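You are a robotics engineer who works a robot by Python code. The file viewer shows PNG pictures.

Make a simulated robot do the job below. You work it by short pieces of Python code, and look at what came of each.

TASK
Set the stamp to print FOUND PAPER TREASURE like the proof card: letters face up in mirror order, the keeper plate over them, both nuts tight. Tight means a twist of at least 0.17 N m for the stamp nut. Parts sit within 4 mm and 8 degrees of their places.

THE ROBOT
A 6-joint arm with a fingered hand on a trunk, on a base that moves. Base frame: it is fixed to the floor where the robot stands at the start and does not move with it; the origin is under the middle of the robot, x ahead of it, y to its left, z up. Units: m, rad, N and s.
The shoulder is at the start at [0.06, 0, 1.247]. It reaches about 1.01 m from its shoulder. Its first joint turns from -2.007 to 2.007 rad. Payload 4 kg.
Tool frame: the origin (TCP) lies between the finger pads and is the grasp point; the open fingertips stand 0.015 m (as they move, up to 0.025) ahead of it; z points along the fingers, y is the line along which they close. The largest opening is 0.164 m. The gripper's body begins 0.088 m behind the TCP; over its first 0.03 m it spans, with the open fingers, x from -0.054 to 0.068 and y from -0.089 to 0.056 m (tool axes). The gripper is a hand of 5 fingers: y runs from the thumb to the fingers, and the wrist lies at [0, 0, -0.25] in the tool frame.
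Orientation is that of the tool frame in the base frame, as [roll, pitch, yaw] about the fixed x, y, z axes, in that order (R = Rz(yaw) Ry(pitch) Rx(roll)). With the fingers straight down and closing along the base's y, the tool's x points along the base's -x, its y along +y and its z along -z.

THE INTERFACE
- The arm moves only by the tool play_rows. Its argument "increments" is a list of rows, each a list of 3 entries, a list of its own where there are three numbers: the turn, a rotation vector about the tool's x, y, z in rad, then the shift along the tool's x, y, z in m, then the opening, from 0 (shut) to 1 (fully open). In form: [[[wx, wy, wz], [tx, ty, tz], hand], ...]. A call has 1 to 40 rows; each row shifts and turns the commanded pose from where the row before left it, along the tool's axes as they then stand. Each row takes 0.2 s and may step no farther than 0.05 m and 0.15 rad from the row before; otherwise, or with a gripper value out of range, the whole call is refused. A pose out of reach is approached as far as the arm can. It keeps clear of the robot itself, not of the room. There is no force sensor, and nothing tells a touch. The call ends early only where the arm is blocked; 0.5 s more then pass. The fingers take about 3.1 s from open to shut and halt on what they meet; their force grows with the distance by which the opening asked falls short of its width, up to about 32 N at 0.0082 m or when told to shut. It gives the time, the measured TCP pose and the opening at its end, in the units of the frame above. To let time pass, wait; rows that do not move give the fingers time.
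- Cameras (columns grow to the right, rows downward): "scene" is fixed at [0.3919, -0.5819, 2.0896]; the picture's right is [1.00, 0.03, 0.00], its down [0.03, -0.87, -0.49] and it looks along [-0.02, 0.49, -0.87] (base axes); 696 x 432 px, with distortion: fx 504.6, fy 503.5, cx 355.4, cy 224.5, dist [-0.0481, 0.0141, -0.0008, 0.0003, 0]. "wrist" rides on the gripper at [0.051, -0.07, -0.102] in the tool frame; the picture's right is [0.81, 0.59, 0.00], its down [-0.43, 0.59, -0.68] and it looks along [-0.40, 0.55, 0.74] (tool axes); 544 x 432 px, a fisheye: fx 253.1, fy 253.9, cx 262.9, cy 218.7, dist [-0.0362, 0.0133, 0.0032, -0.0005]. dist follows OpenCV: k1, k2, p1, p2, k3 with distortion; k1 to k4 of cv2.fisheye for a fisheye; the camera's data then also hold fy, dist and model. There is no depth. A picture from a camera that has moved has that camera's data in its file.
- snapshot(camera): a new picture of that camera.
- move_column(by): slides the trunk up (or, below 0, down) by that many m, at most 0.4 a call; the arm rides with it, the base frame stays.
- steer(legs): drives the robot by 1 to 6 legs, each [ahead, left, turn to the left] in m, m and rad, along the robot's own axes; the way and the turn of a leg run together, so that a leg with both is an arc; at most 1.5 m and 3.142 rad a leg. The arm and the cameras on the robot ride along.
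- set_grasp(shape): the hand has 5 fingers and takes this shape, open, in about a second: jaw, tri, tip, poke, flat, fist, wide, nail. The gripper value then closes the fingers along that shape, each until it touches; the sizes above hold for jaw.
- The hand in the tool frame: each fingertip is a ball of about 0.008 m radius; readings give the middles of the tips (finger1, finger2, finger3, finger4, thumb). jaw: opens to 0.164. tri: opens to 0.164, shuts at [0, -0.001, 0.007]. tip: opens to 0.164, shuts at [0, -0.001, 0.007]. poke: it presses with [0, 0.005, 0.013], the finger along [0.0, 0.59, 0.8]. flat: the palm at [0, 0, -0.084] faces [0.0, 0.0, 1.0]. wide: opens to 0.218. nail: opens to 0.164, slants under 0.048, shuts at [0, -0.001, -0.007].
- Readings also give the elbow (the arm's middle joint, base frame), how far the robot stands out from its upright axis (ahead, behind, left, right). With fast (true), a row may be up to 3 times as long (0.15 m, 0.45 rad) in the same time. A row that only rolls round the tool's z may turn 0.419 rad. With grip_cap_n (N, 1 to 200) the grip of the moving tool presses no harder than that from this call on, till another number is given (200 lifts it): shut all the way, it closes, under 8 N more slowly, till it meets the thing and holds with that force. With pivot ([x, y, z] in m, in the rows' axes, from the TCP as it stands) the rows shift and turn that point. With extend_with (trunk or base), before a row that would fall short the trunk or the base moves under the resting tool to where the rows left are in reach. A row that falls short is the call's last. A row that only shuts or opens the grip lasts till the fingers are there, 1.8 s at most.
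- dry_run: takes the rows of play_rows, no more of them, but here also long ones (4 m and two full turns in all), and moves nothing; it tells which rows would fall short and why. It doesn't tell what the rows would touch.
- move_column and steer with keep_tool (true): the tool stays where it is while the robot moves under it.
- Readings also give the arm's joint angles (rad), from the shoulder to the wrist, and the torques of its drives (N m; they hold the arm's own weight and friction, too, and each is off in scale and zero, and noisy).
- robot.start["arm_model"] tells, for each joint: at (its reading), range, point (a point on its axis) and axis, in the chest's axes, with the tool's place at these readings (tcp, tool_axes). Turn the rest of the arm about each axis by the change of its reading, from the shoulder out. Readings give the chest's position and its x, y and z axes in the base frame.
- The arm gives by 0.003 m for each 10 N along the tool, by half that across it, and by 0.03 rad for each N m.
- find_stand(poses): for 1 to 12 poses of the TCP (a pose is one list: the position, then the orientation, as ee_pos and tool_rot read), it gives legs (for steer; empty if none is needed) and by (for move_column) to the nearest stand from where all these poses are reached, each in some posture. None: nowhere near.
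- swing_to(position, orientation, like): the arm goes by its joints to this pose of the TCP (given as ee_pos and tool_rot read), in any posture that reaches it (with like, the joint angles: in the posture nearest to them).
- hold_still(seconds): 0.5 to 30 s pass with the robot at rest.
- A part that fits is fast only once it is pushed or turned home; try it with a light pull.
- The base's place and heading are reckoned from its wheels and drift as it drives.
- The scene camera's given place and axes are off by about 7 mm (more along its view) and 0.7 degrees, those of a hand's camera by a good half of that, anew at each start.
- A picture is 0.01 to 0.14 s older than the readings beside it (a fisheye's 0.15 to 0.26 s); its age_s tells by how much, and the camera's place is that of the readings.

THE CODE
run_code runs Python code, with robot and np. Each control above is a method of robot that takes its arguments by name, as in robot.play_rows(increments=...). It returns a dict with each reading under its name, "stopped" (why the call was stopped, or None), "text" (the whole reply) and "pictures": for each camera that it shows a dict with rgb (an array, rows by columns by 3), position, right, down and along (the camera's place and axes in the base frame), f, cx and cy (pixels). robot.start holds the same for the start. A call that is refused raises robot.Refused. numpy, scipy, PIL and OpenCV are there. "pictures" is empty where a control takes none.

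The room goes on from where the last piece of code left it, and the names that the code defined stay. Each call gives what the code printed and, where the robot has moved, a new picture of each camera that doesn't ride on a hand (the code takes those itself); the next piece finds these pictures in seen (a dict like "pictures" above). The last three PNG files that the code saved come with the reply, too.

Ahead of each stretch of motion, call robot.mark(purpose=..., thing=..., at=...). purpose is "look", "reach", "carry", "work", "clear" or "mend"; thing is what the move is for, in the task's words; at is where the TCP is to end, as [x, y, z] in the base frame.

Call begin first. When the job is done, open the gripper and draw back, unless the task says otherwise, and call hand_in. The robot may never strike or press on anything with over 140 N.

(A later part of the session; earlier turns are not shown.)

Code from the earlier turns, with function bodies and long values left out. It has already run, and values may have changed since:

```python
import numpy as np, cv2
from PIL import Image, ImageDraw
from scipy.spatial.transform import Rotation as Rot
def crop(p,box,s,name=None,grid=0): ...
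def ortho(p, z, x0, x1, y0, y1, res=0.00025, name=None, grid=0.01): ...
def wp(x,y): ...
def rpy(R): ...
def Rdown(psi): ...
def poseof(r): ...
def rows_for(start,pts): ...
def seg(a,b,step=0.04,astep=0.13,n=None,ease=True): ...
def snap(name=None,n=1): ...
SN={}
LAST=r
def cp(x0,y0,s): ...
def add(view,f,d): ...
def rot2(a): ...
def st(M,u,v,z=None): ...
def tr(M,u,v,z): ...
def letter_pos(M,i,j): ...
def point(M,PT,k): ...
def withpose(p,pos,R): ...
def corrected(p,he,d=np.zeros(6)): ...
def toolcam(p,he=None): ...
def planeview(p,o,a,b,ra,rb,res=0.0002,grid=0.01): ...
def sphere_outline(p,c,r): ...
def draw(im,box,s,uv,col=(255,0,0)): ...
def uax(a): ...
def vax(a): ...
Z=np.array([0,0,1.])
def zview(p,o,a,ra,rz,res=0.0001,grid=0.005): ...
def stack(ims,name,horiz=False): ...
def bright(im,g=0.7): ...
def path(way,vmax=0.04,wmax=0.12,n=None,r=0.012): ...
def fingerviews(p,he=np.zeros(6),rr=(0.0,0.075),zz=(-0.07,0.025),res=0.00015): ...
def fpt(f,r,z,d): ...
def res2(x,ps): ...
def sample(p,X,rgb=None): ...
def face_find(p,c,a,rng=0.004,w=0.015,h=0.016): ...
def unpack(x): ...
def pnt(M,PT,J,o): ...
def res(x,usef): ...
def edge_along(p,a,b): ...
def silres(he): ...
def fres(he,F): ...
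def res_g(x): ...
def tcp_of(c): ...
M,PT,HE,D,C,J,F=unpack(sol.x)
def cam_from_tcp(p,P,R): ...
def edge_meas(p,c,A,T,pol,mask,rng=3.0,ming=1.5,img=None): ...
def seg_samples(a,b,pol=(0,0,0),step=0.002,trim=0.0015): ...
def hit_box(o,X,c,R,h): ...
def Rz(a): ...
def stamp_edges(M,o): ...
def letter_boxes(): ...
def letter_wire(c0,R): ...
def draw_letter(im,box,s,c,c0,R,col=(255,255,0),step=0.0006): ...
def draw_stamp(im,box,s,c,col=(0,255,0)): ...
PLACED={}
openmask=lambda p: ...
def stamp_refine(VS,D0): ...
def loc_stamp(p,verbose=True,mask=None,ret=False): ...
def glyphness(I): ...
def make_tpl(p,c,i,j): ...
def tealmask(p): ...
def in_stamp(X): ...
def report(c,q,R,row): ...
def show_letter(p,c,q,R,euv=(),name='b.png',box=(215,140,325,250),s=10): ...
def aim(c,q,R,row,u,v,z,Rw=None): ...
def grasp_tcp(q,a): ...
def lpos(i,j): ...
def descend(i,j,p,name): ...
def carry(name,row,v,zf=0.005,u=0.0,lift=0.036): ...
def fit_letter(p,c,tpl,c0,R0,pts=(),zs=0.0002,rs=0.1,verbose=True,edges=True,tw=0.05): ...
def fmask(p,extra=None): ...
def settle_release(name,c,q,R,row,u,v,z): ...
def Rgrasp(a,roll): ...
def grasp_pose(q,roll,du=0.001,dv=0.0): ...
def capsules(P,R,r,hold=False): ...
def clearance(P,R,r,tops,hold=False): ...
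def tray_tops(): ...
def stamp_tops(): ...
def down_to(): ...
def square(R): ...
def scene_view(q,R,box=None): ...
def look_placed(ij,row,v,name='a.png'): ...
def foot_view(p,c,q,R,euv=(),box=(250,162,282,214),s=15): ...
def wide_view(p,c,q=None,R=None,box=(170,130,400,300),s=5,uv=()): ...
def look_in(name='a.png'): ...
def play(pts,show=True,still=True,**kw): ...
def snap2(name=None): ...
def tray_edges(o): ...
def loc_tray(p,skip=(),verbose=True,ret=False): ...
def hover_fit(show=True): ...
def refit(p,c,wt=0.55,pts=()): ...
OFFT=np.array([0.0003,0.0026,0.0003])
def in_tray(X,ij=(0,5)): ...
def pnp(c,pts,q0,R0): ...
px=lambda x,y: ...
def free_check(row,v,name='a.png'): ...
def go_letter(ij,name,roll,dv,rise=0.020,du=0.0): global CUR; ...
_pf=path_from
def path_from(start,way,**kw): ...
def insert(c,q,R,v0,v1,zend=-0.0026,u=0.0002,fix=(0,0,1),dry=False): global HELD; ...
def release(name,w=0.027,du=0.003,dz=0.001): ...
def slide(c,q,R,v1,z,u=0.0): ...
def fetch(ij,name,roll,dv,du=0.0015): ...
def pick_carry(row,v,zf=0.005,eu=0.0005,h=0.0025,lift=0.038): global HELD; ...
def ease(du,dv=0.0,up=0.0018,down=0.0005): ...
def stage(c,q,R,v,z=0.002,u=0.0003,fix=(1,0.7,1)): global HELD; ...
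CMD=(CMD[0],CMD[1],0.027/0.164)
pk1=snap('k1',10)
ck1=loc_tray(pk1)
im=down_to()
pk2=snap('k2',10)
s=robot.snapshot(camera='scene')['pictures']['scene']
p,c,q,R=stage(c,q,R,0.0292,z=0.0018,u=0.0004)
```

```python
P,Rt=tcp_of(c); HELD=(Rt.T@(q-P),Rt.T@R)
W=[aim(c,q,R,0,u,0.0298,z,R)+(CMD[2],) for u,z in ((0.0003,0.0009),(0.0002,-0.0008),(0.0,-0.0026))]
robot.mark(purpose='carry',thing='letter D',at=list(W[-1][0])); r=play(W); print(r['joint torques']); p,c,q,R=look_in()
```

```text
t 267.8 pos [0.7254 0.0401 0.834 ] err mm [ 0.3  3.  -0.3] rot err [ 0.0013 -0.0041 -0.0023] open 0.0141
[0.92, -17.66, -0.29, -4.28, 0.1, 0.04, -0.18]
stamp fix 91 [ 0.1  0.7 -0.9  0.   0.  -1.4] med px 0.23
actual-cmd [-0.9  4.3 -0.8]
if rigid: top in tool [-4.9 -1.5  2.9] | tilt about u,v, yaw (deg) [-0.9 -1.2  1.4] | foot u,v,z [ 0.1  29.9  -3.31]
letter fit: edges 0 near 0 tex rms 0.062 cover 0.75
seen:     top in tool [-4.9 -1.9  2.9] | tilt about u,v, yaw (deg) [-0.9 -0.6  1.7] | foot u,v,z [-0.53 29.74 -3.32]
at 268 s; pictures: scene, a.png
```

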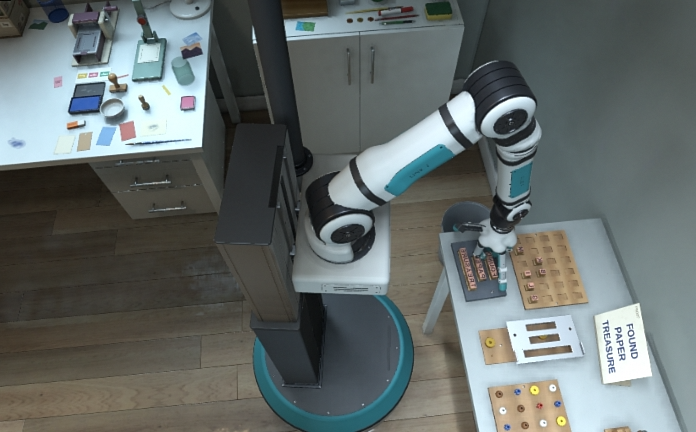

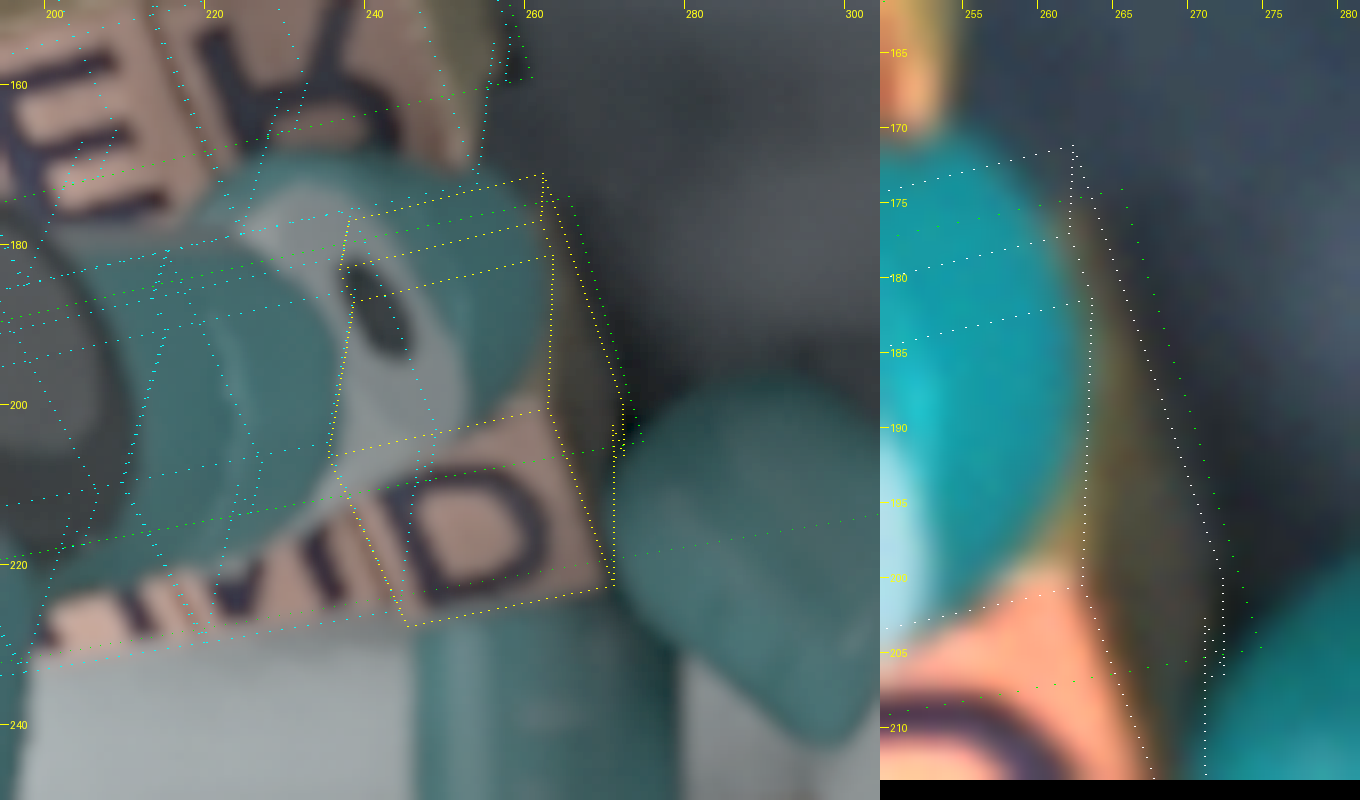

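```python
r=release('D',w=0.027,du=0.0035,dz=0.002); p,c,q,R,ft=free_check(0,0.0298); PLACED[(0,4)]=ft[1]
pd=snap('d0',10); C['d0']=loc_stamp(pd); stack([bright(crop(pd,(0,0,544,432),2.5),0.7)],'b.png',True)
```

```text
open 269.4 0.0291 [[0.1089, -0.0347, -0.0073], [0.0119, 0.0168, 0.0067], [-0.0124, 0.0172, 0.007], [-0.1058, -0.0336, -0.0051], [-0.0005, -0.0237, 0.0063]]
stamp fix 93 [-1.9  1.7 -1.3  0.1  0.  -2.8] med px 0.22
letter fit: edges 0 near 0 tex rms 0.07 cover 0.97
top in tool [-4.5 -4.6  6.9] | tilt about u,v, yaw (deg) [-0.   0.1  0.4] | foot u,v,z [-0.89 29.72 -5.55]
f1 [-69.4  95.6  11.8] f2 [13.2 23.  -0.7] f3 [22.3  0.4 -0.3] f4 [   8.4 -104.5   15.3] th [-20.2  -3.1   0.9] 
stamp fix 93 [-1.9  1.7 -1.3  0.1  0.  -2.8] med px 0.22
at 269 s; pictures: scene, a.png, b.png
```

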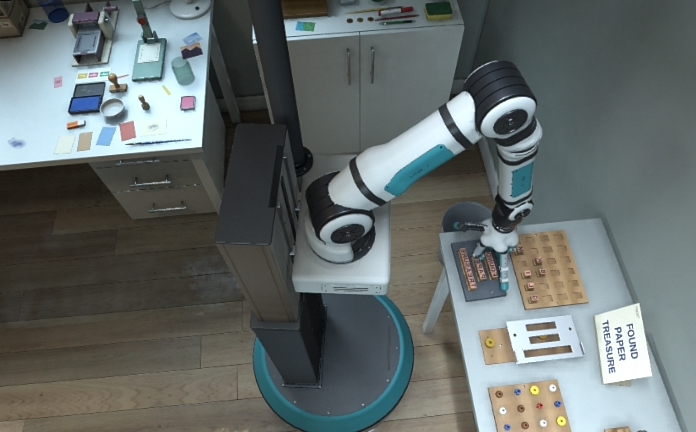

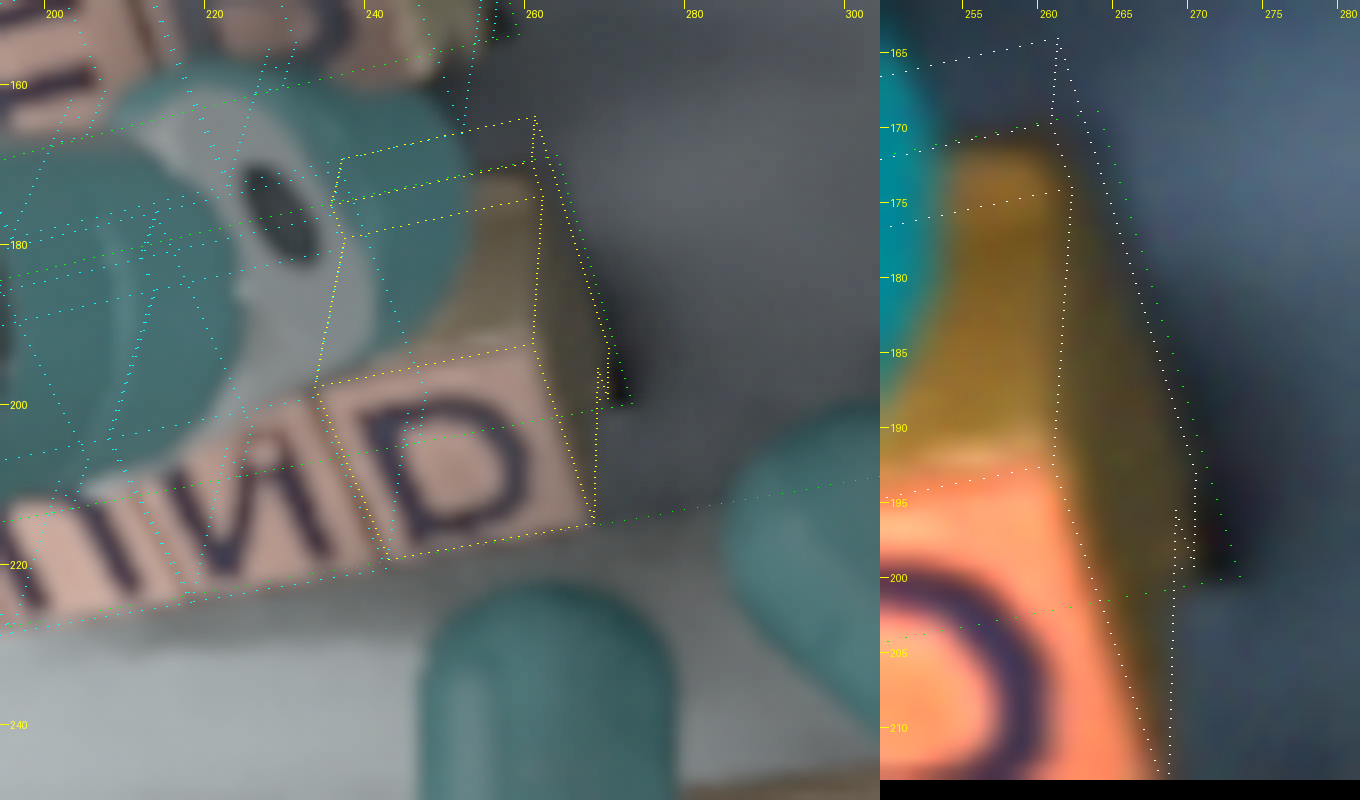

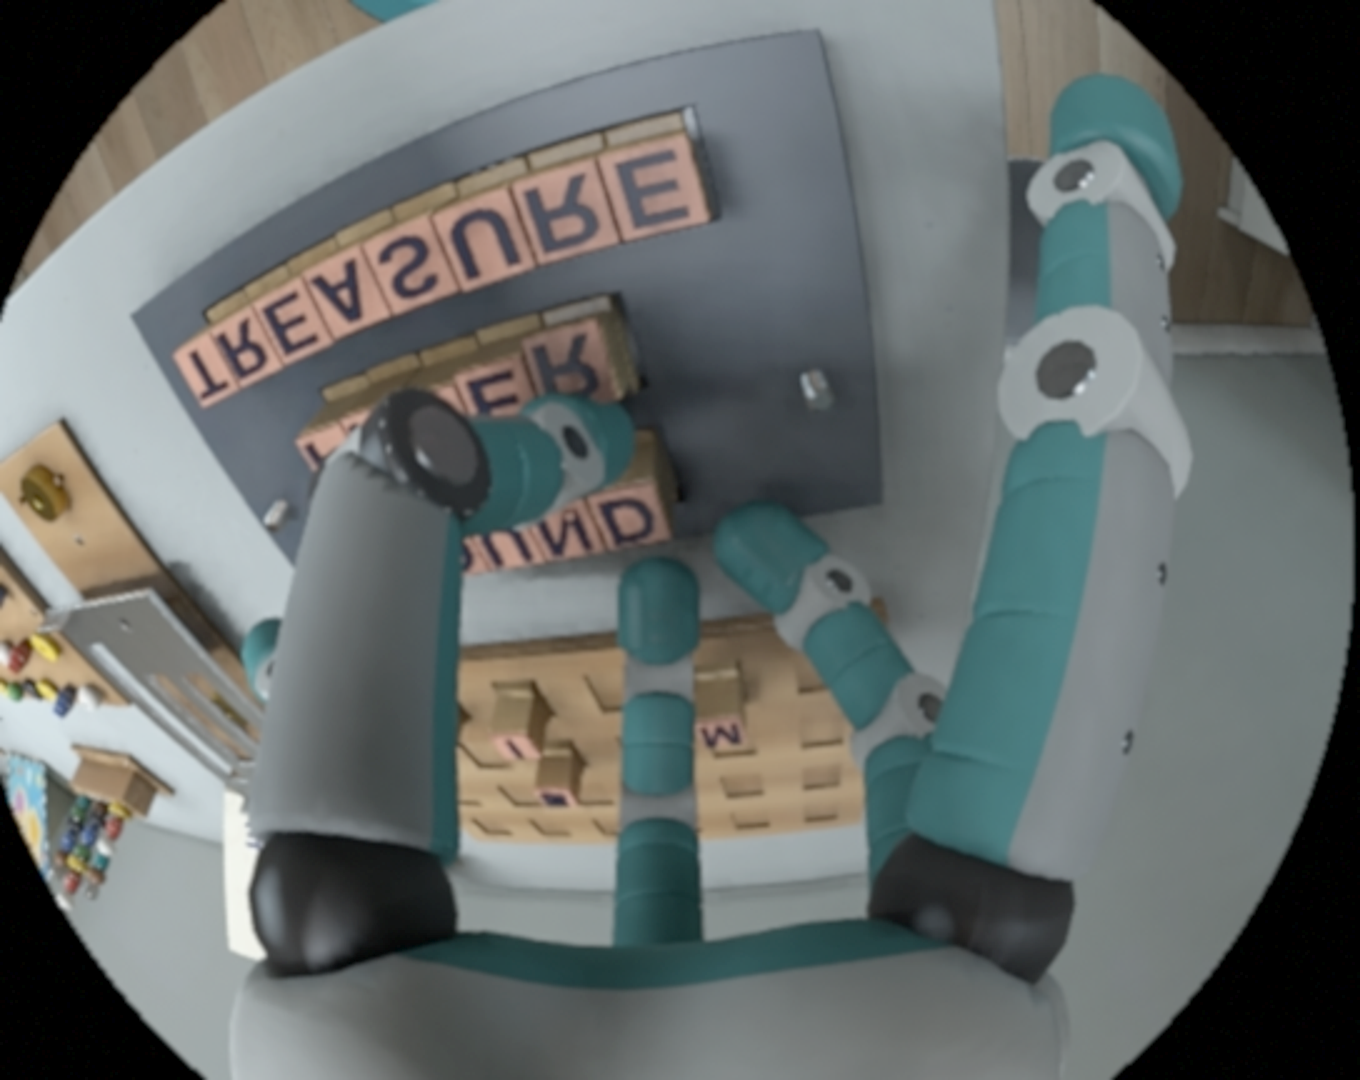

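```python
def withrgb(c,p): d=dict(c); d['rgb']=p['rgb']; return d
cd=withrgb(C['d0'],SN['d0']); sa=M['sa']
im=planeview(cd,st(M,0,0,M['sz']+0.01825),-vax(sa),-uax(sa),(-0.095,0.095),(-0.055,0.06),res=0.00012)
d=ImageDraw.Draw(im)
for n,row in ((8,2),(5,1),(5,0)):
    pitch=0.0155
    for k in range(n+1):
        x=(0.095+(k-n/2)*pitch)/0.00012; y=(0.055-(1-row)*M['sp'])/0.00012; d.line([(x,y-80),(x,y-60)],fill=(0,255,0)); d.line([(x,y+60),(x,y+80)],fill=(0,255,0))
bright(im,0.7).save('a.png')
def sshot(n=10):
    ps=[robot.snapshot(camera='scene')['pictures']['scene'] for _ in range(n)]; d=dict(C['S']); d['rgb']=np.mean([q['rgb'].astype(float) for q in ps],0).round().astype(np.uint8); return d
S1=sshot(); ortho(S1,0.820,0.66,1.0,-0.30,-0.12,res=0.00025,name='b.png')
stack([bright(crop(SN['k1'],(0,40,160,270),6,None,10),0.7),bright(crop(SN['d0'],(0,160,130,330),8,None,10),0.7)],'c.png',True)
```

```text
at 269 s; pictures: a.png, b.png, c.png
```

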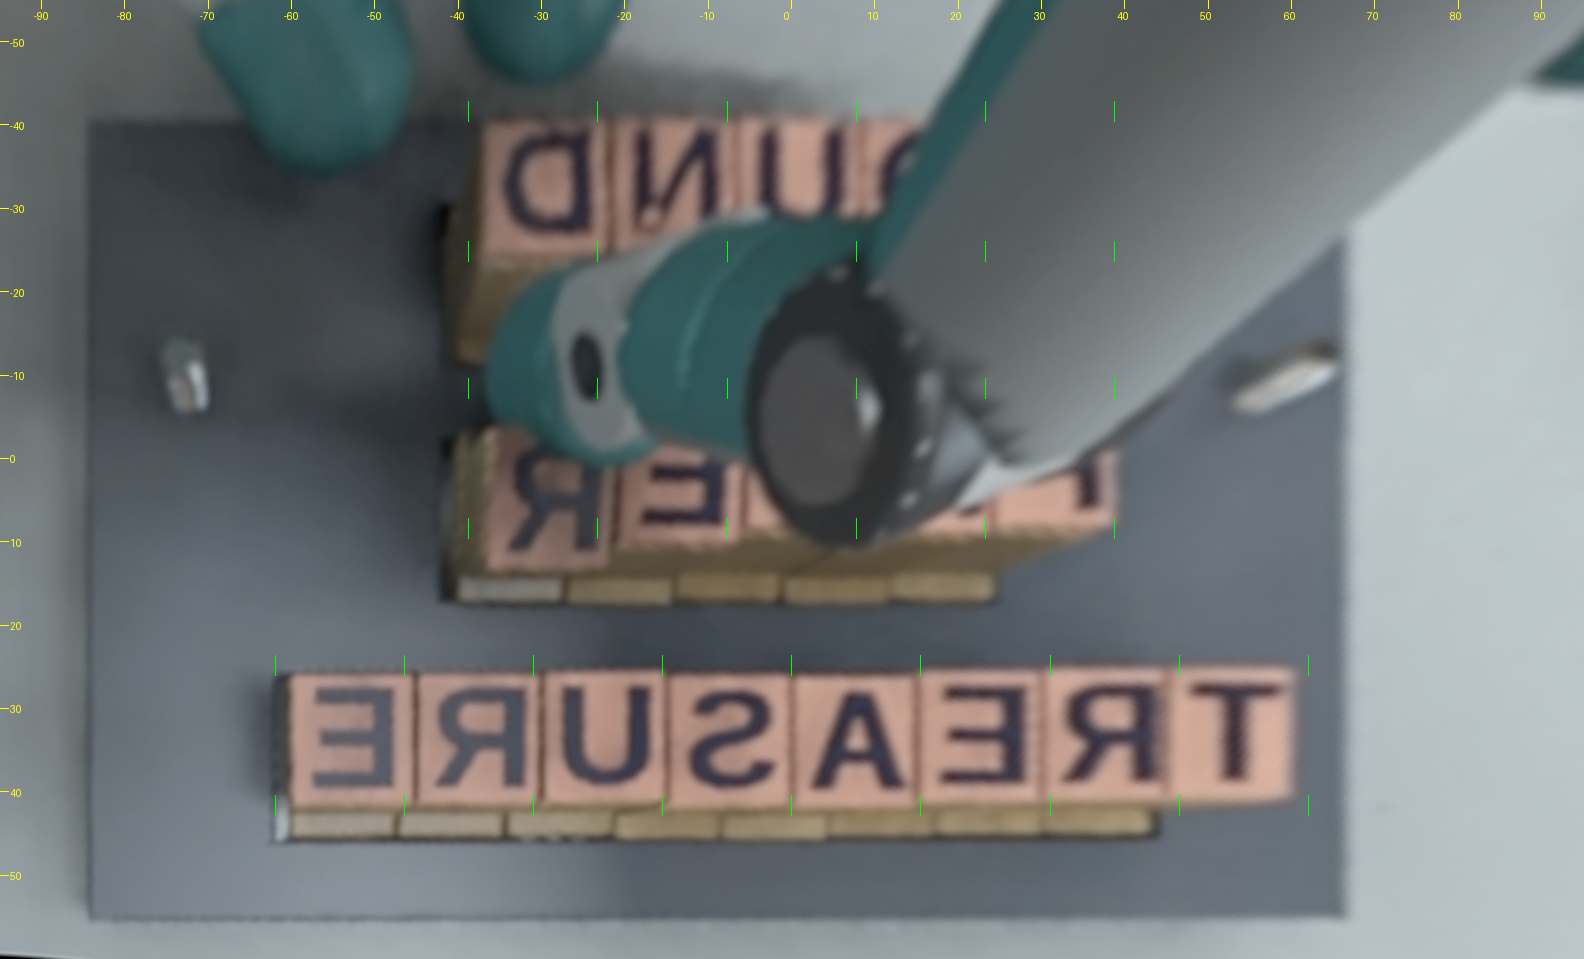

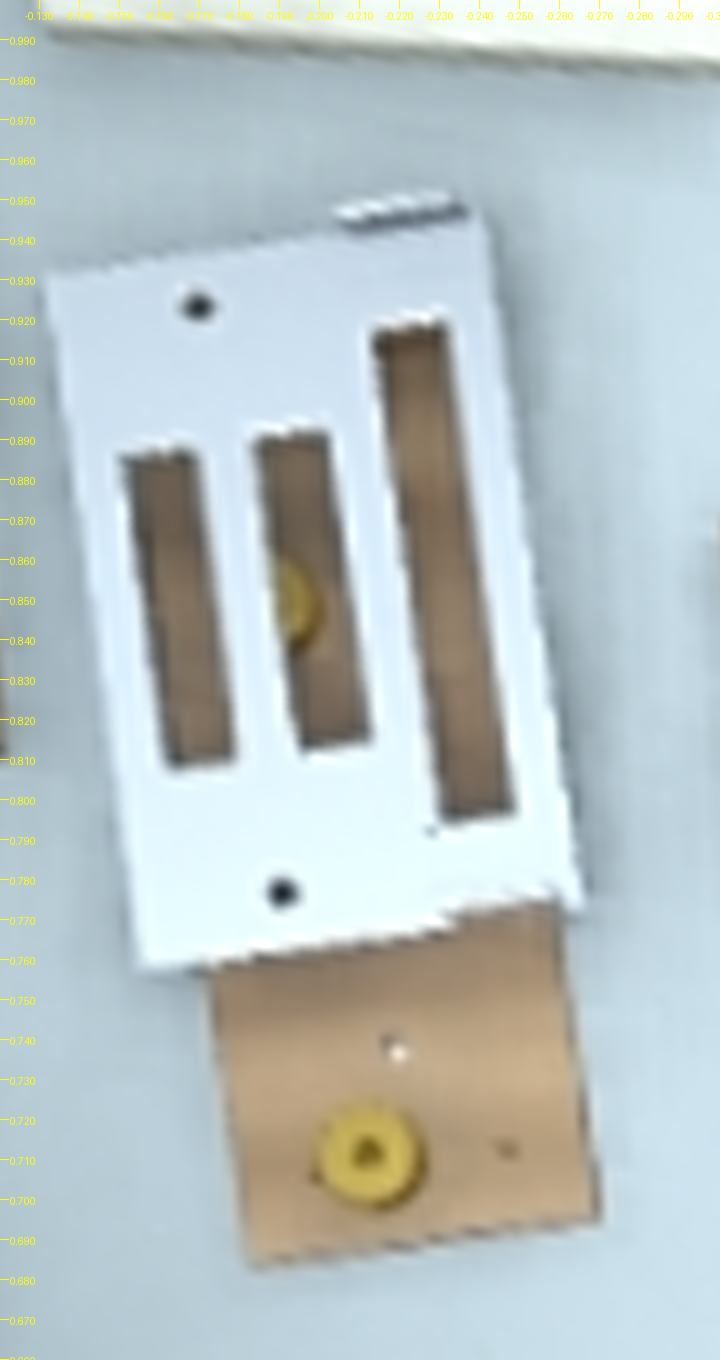

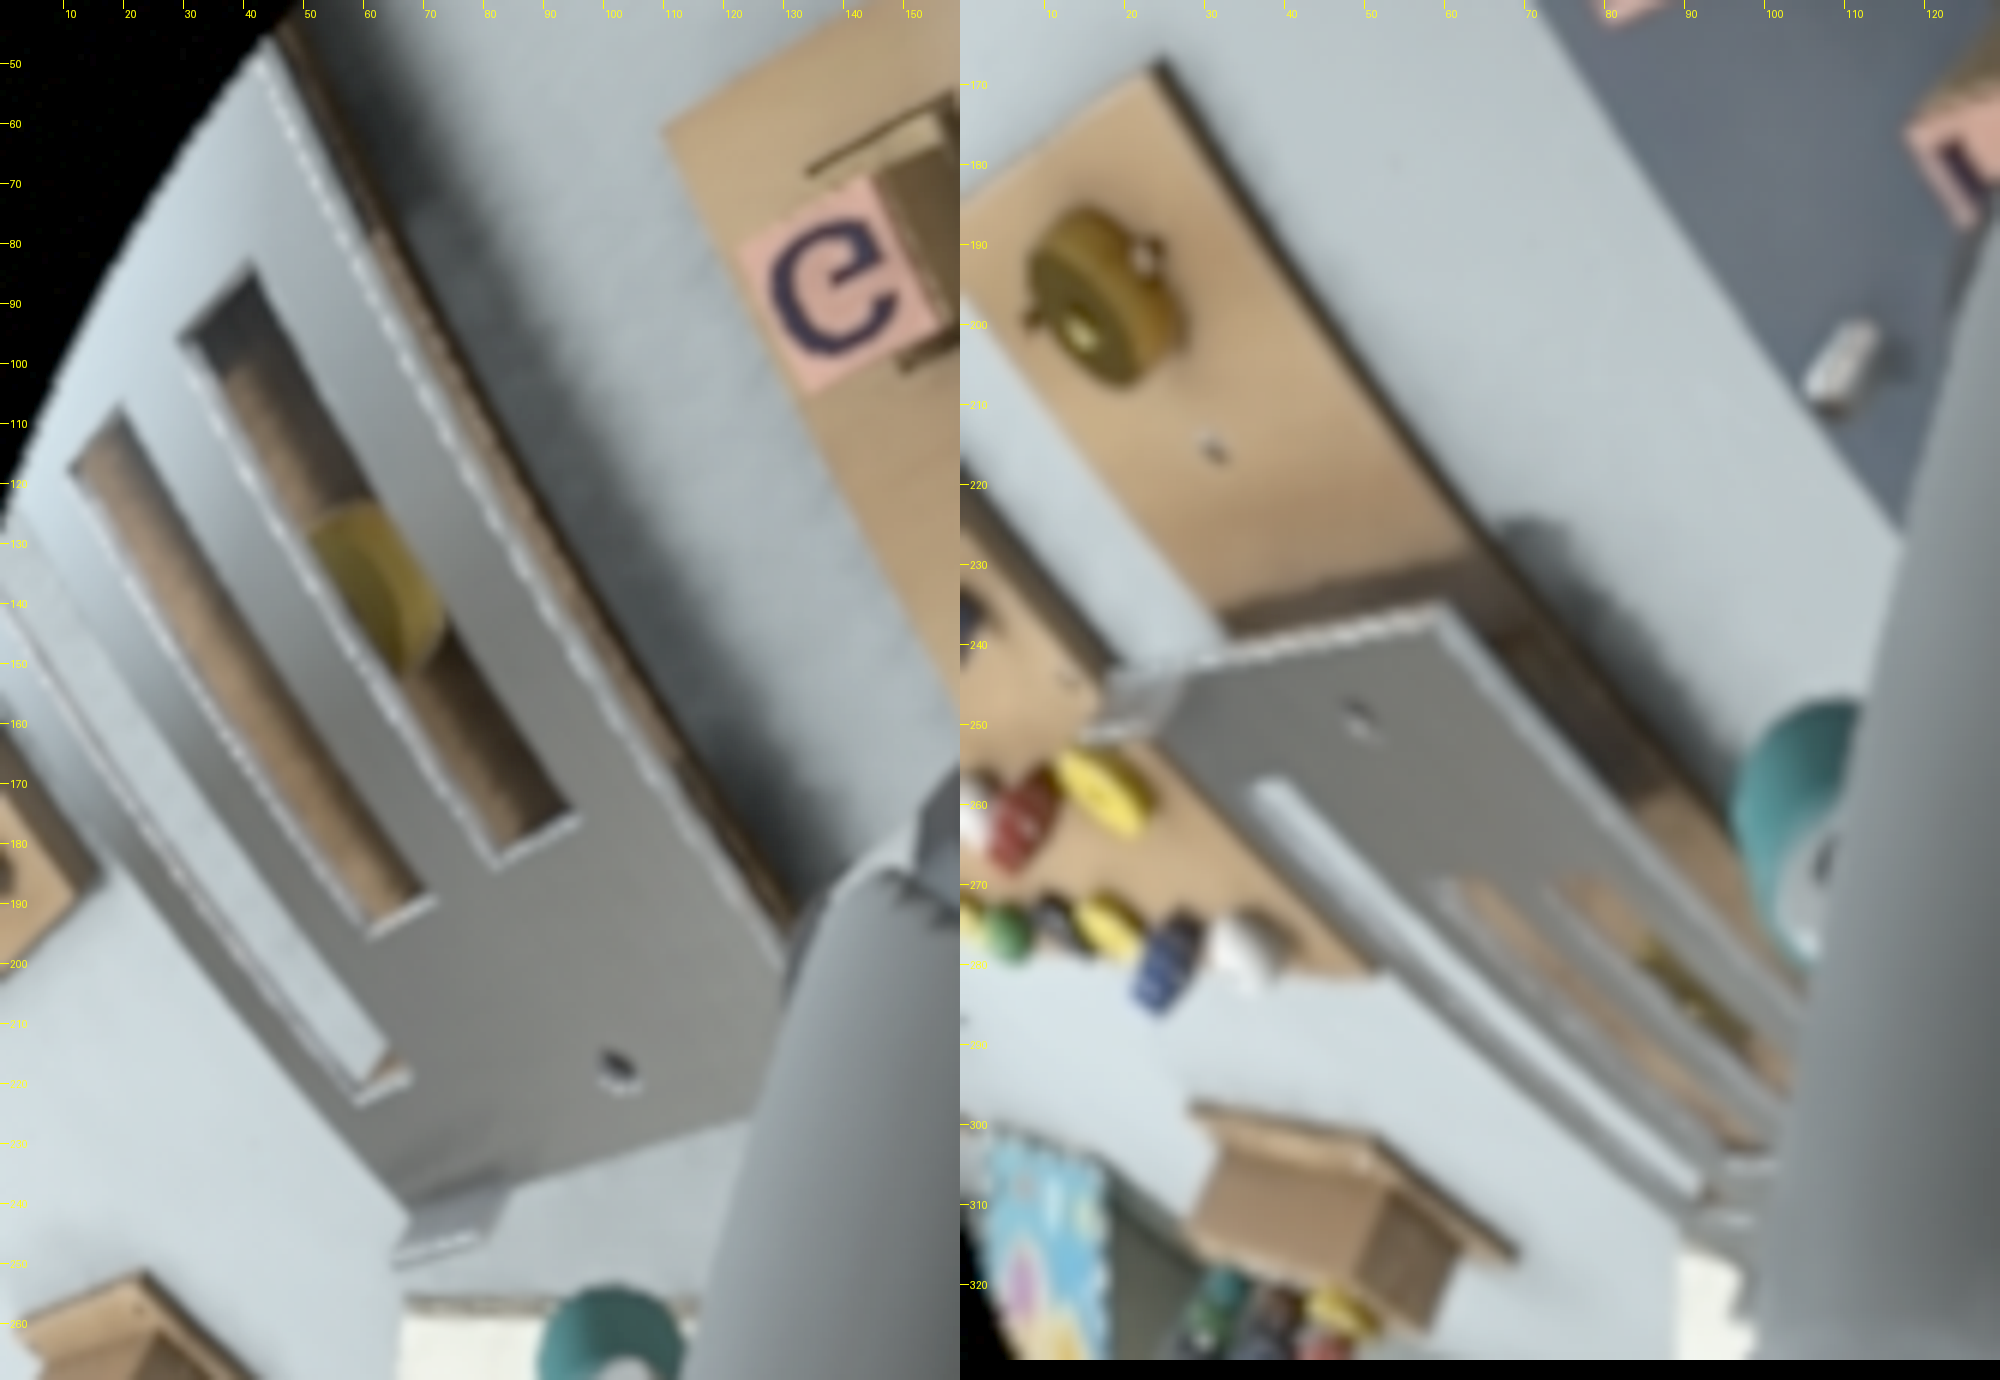

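```python
pa=np.radians(8.0); PC=np.array([0.8525,-0.1985,0.820])
ims=[]
for k in ('w1','w2','w3','w4','k1','k2'):
    cc=withrgb(C[k],SN[k]); print(k,cc['position'].round(3))
    ims.append(bright(planeview(cc,PC,-vax(pa),-uax(pa),(-0.07,0.07),(-0.105,0.16),res=0.0003),0.8))
stack(ims[:3],'a.png',True); stack(ims[3:],'b.png',True)
```

```text
w1 [ 0.619 -0.49   1.22 ]
w2 [ 0.666 -0.116  1.049]
w3 [0.658 0.046 0.987]
w4 [0.825 0.072 0.997]
k1 [ 0.826 -0.023  0.947]
k2 [ 0.826 -0.02   0.929]
at 269 s; pictures: a.png, b.png
```

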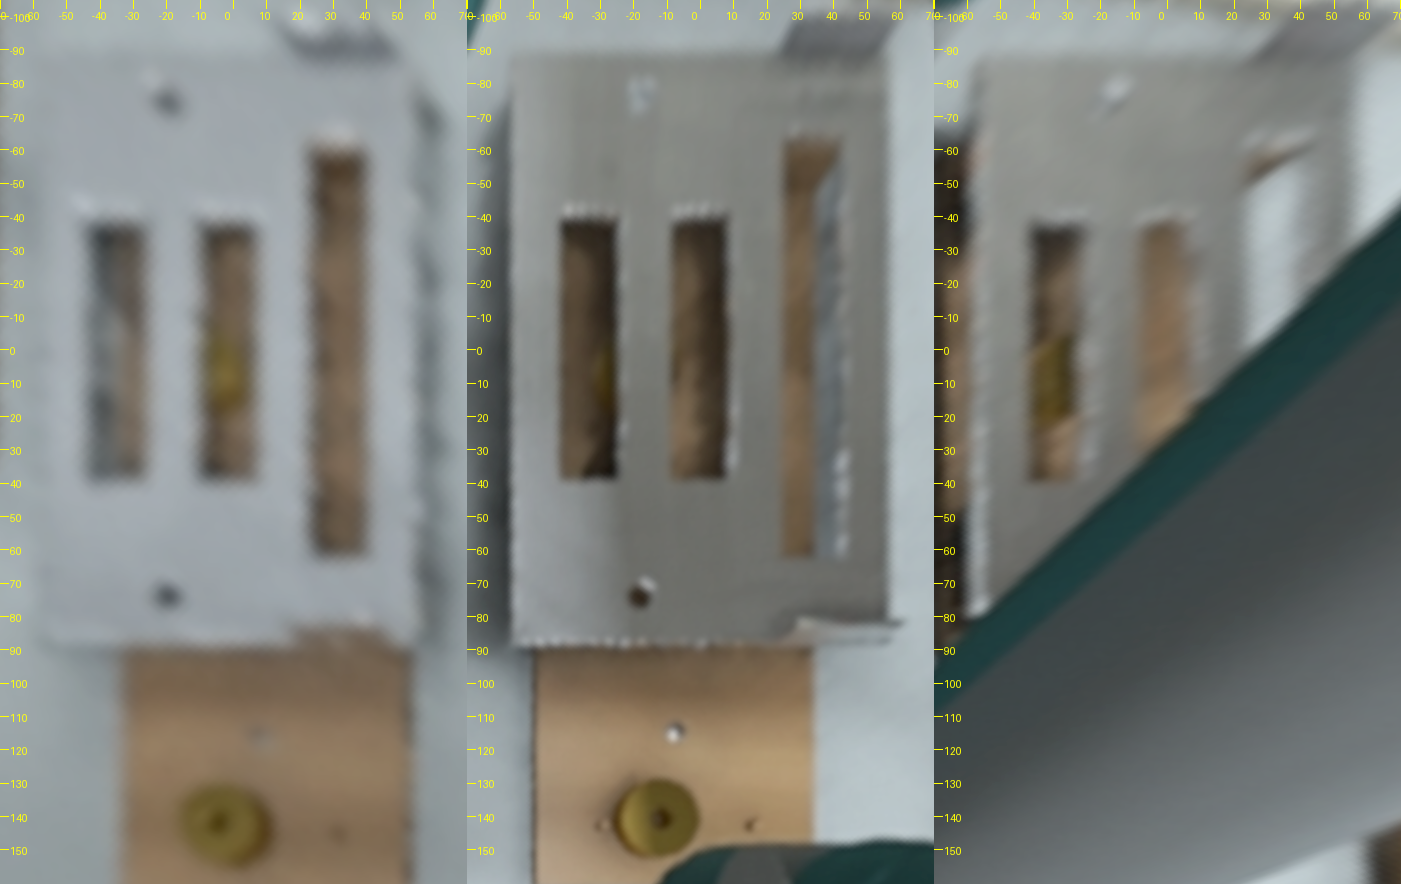

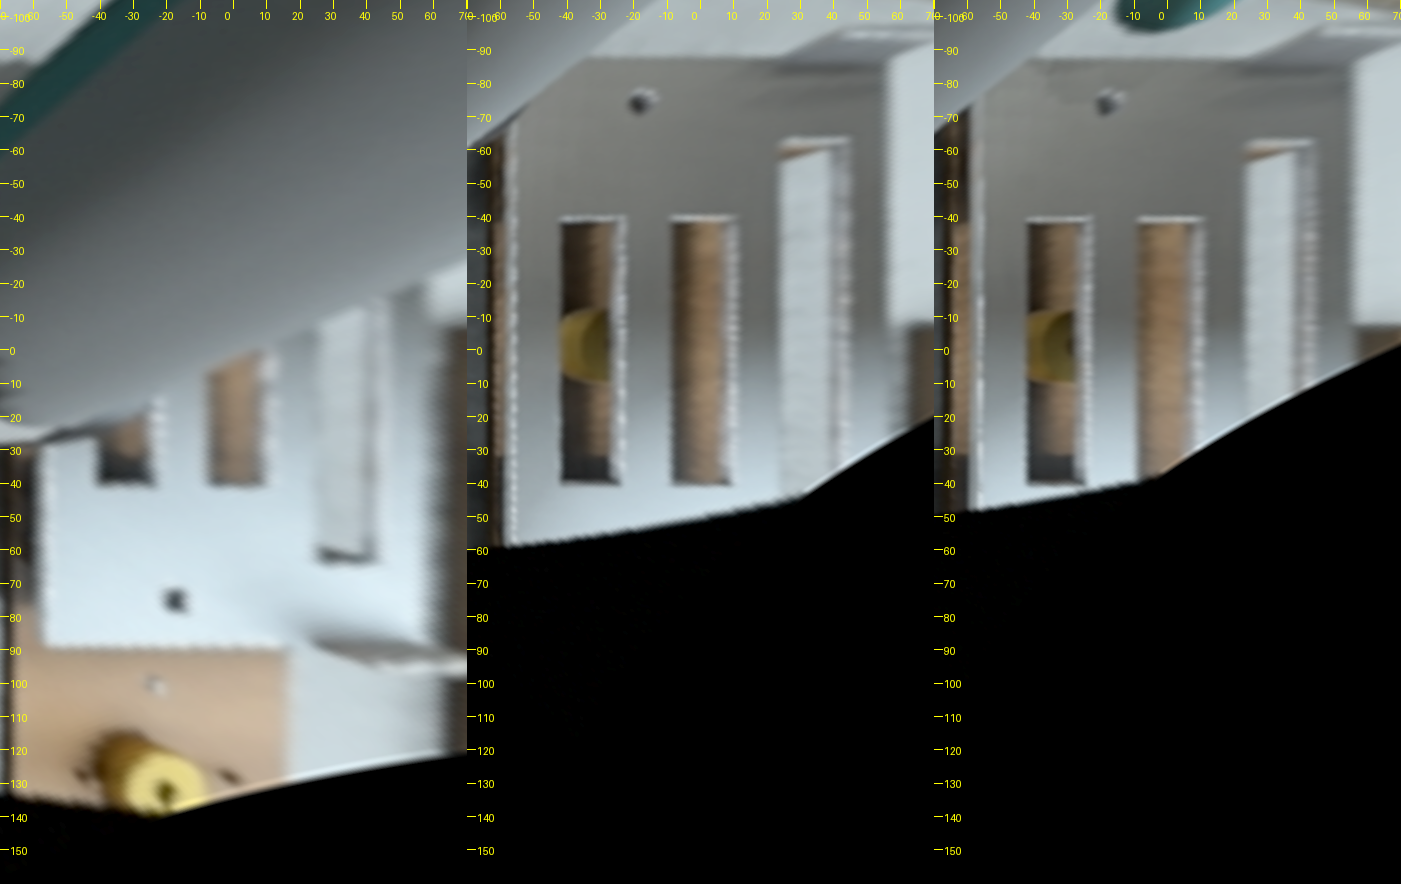

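```python
def rows_of(pts,start=None):
    P,R,_=CMD if start is None else start; out=[]
    for p_,R_,g_ in pts:
        out.append([list(Rot.from_matrix(R.T@R_).as_rotvec()),list(R.T@(p_-P)),float(g_)]); P,R=p_,R_
    return out
PL=dict(c=PC.copy(),a=pa+np.pi/2)   # plate frame like the stamp's: u towards the short slots
Rg=Rdown(PL['a']); Pg=PC+0.0068*uax(PL['a'])+np.array([0,0,0.004])
Rs=Rdown(sa); Ps=st(M,0.0068,0,M['sz']+0.0075)
print(Rg.round(2),Pg,Ps)
gW=0.138/0.164
r=robot.dry_run(increments=rows_of([(CMD[0]+0.04*Z,CMD[1],gW),(Pg+0.05*Z,Rg,gW),(Pg,Rg,gW),(Pg+0.05*Z,Rg,gW),(Ps+0.06*Z,Rs,gW),(Ps,Rs,gW)])); print(r['text'])
print(LAST['joint angles']); print(robot.start['arm_model'])
```

```text
[[-0.99 -0.14  0.  ]
 [-0.14  0.99  0.  ]
 [-0.    0.   -1.  ]] [ 0.85155362 -0.19176618  0.824     ] [0.70545543 0.00180625 0.81778991]
every row is in reach
fingertips at the last pose, as now bent (base frame): [[0.652, 0.105, 0.825], [0.72, 0.019, 0.812], [0.725, -0.006, 0.812], [0.691, -0.107, 0.823], [0.682, 0.0, 0.812]]
[-0.309, 0.785, 0.0, 2.101, -0.112, 0.267, -0.134]
{'at': [0.78208, 0.25918, 0.0, 1.93435, -0.00017, 0.94824, -2.35288], 'range': [[-1.95477, 1.95477], [-0.31416, 2.70526], [0.0, 0.0], [0.03491, 2.56563], [-2.86234, 2.86234], [-1.41372, 1.41372], [-3.00197, 3.00197]], 'point': [[0.0591, 0.0003, -0.0996], [0.059, 0.0003, 0.0004], [0.0782, -0.0187, 0.1027], [0.1496, -0.0898, 0.3315], [0.2403, -0.1799, 0.2878], [0.3988, -0.3373, 0.1277], [0.3989, -0.3373, 0.0577]], 'axis': [[0.0008, -0.0003, -1.0], [0.7048, 0.7094, 0.0004], [0.0, 0.0, 0.0], [0.7048, 0.7094, 0.0004], [0.5768, -0.5727, -0.5825], [0.7047, 0.7095, 0.0003], [0.0007, -0.0003, -1.0]], 'slides': [False, False, False, False, False, False, False], 'tcp': [0.399, -0.3374, -0.1223], 'tool_axes': [[-1.0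, 0.0, -0.0007], [0.0, 1.0, -0.0003], [0.0007, -0.0003, -1.0]]}
at 269 s; pictures: scene
```

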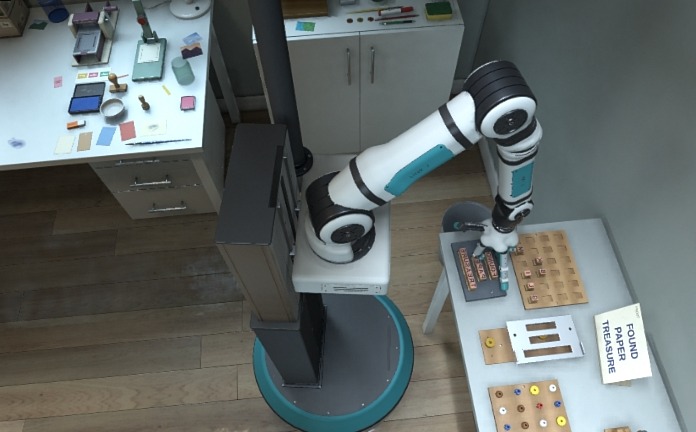

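```python
robot.mark(purpose='reach',thing='keeper plate',at=list(Pg))
g0=CMD[2]; b=CMD[0]+0.001*uax(sa)
pre=[(b+[0,0,z],CMD[1],g0) for z in (0.004,0.013)]
hov=Pg+[0,0,0.024]-OFFT
way=[(b+[0,0,0.04],CMD[1],g0),(np.r_[hov[:2],0.878],Rg,gW),(hov,Rg,gW)]
pts=_pf(pre[-1],way,vmax=0.035,wmax=0.13,r=0.015)
pts=[(a_,b_,g0 if k<1 else min(gW,g0+(k)*0.075)) for k,(a_,b_,_) in enumerate(pts)]
print(len(pts),[round(x[2],2) for x in pts])
r=play(pre+pts); print(r['opening'],r['fingertips'])
p=snap('p0',10); stack([bright(crop(p,(0,0,544,432),2.5,None,20),0.8)],'a.png',True)
S1=sshot(); stack([crop(S1,(440,225,660,400),6)],'b.png',True)
```

```text
15 [0.16, 0.24, 0.31, 0.39, 0.46, 0.54, 0.61, 0.69, 0.76, 0.84, 0.84, 0.84, 0.84, 0.84, 0.84]
t 273.5 pos [ 0.8503 -0.1918  0.8479] err mm [-1.   2.6  0.2] rot err [-0.0026 -0.0004 -0.005 ] open 0.1367
0.1367 [[0.1111, -0.0358, -0.0095], [0.0449, 0.0619, 0.0071], [-0.045, 0.0621, 0.0067], [-0.1058, -0.0336, -0.0051], [0.0001, -0.0761, 0.0071]]
at 273 s; pictures: scene, a.png, b.png
```

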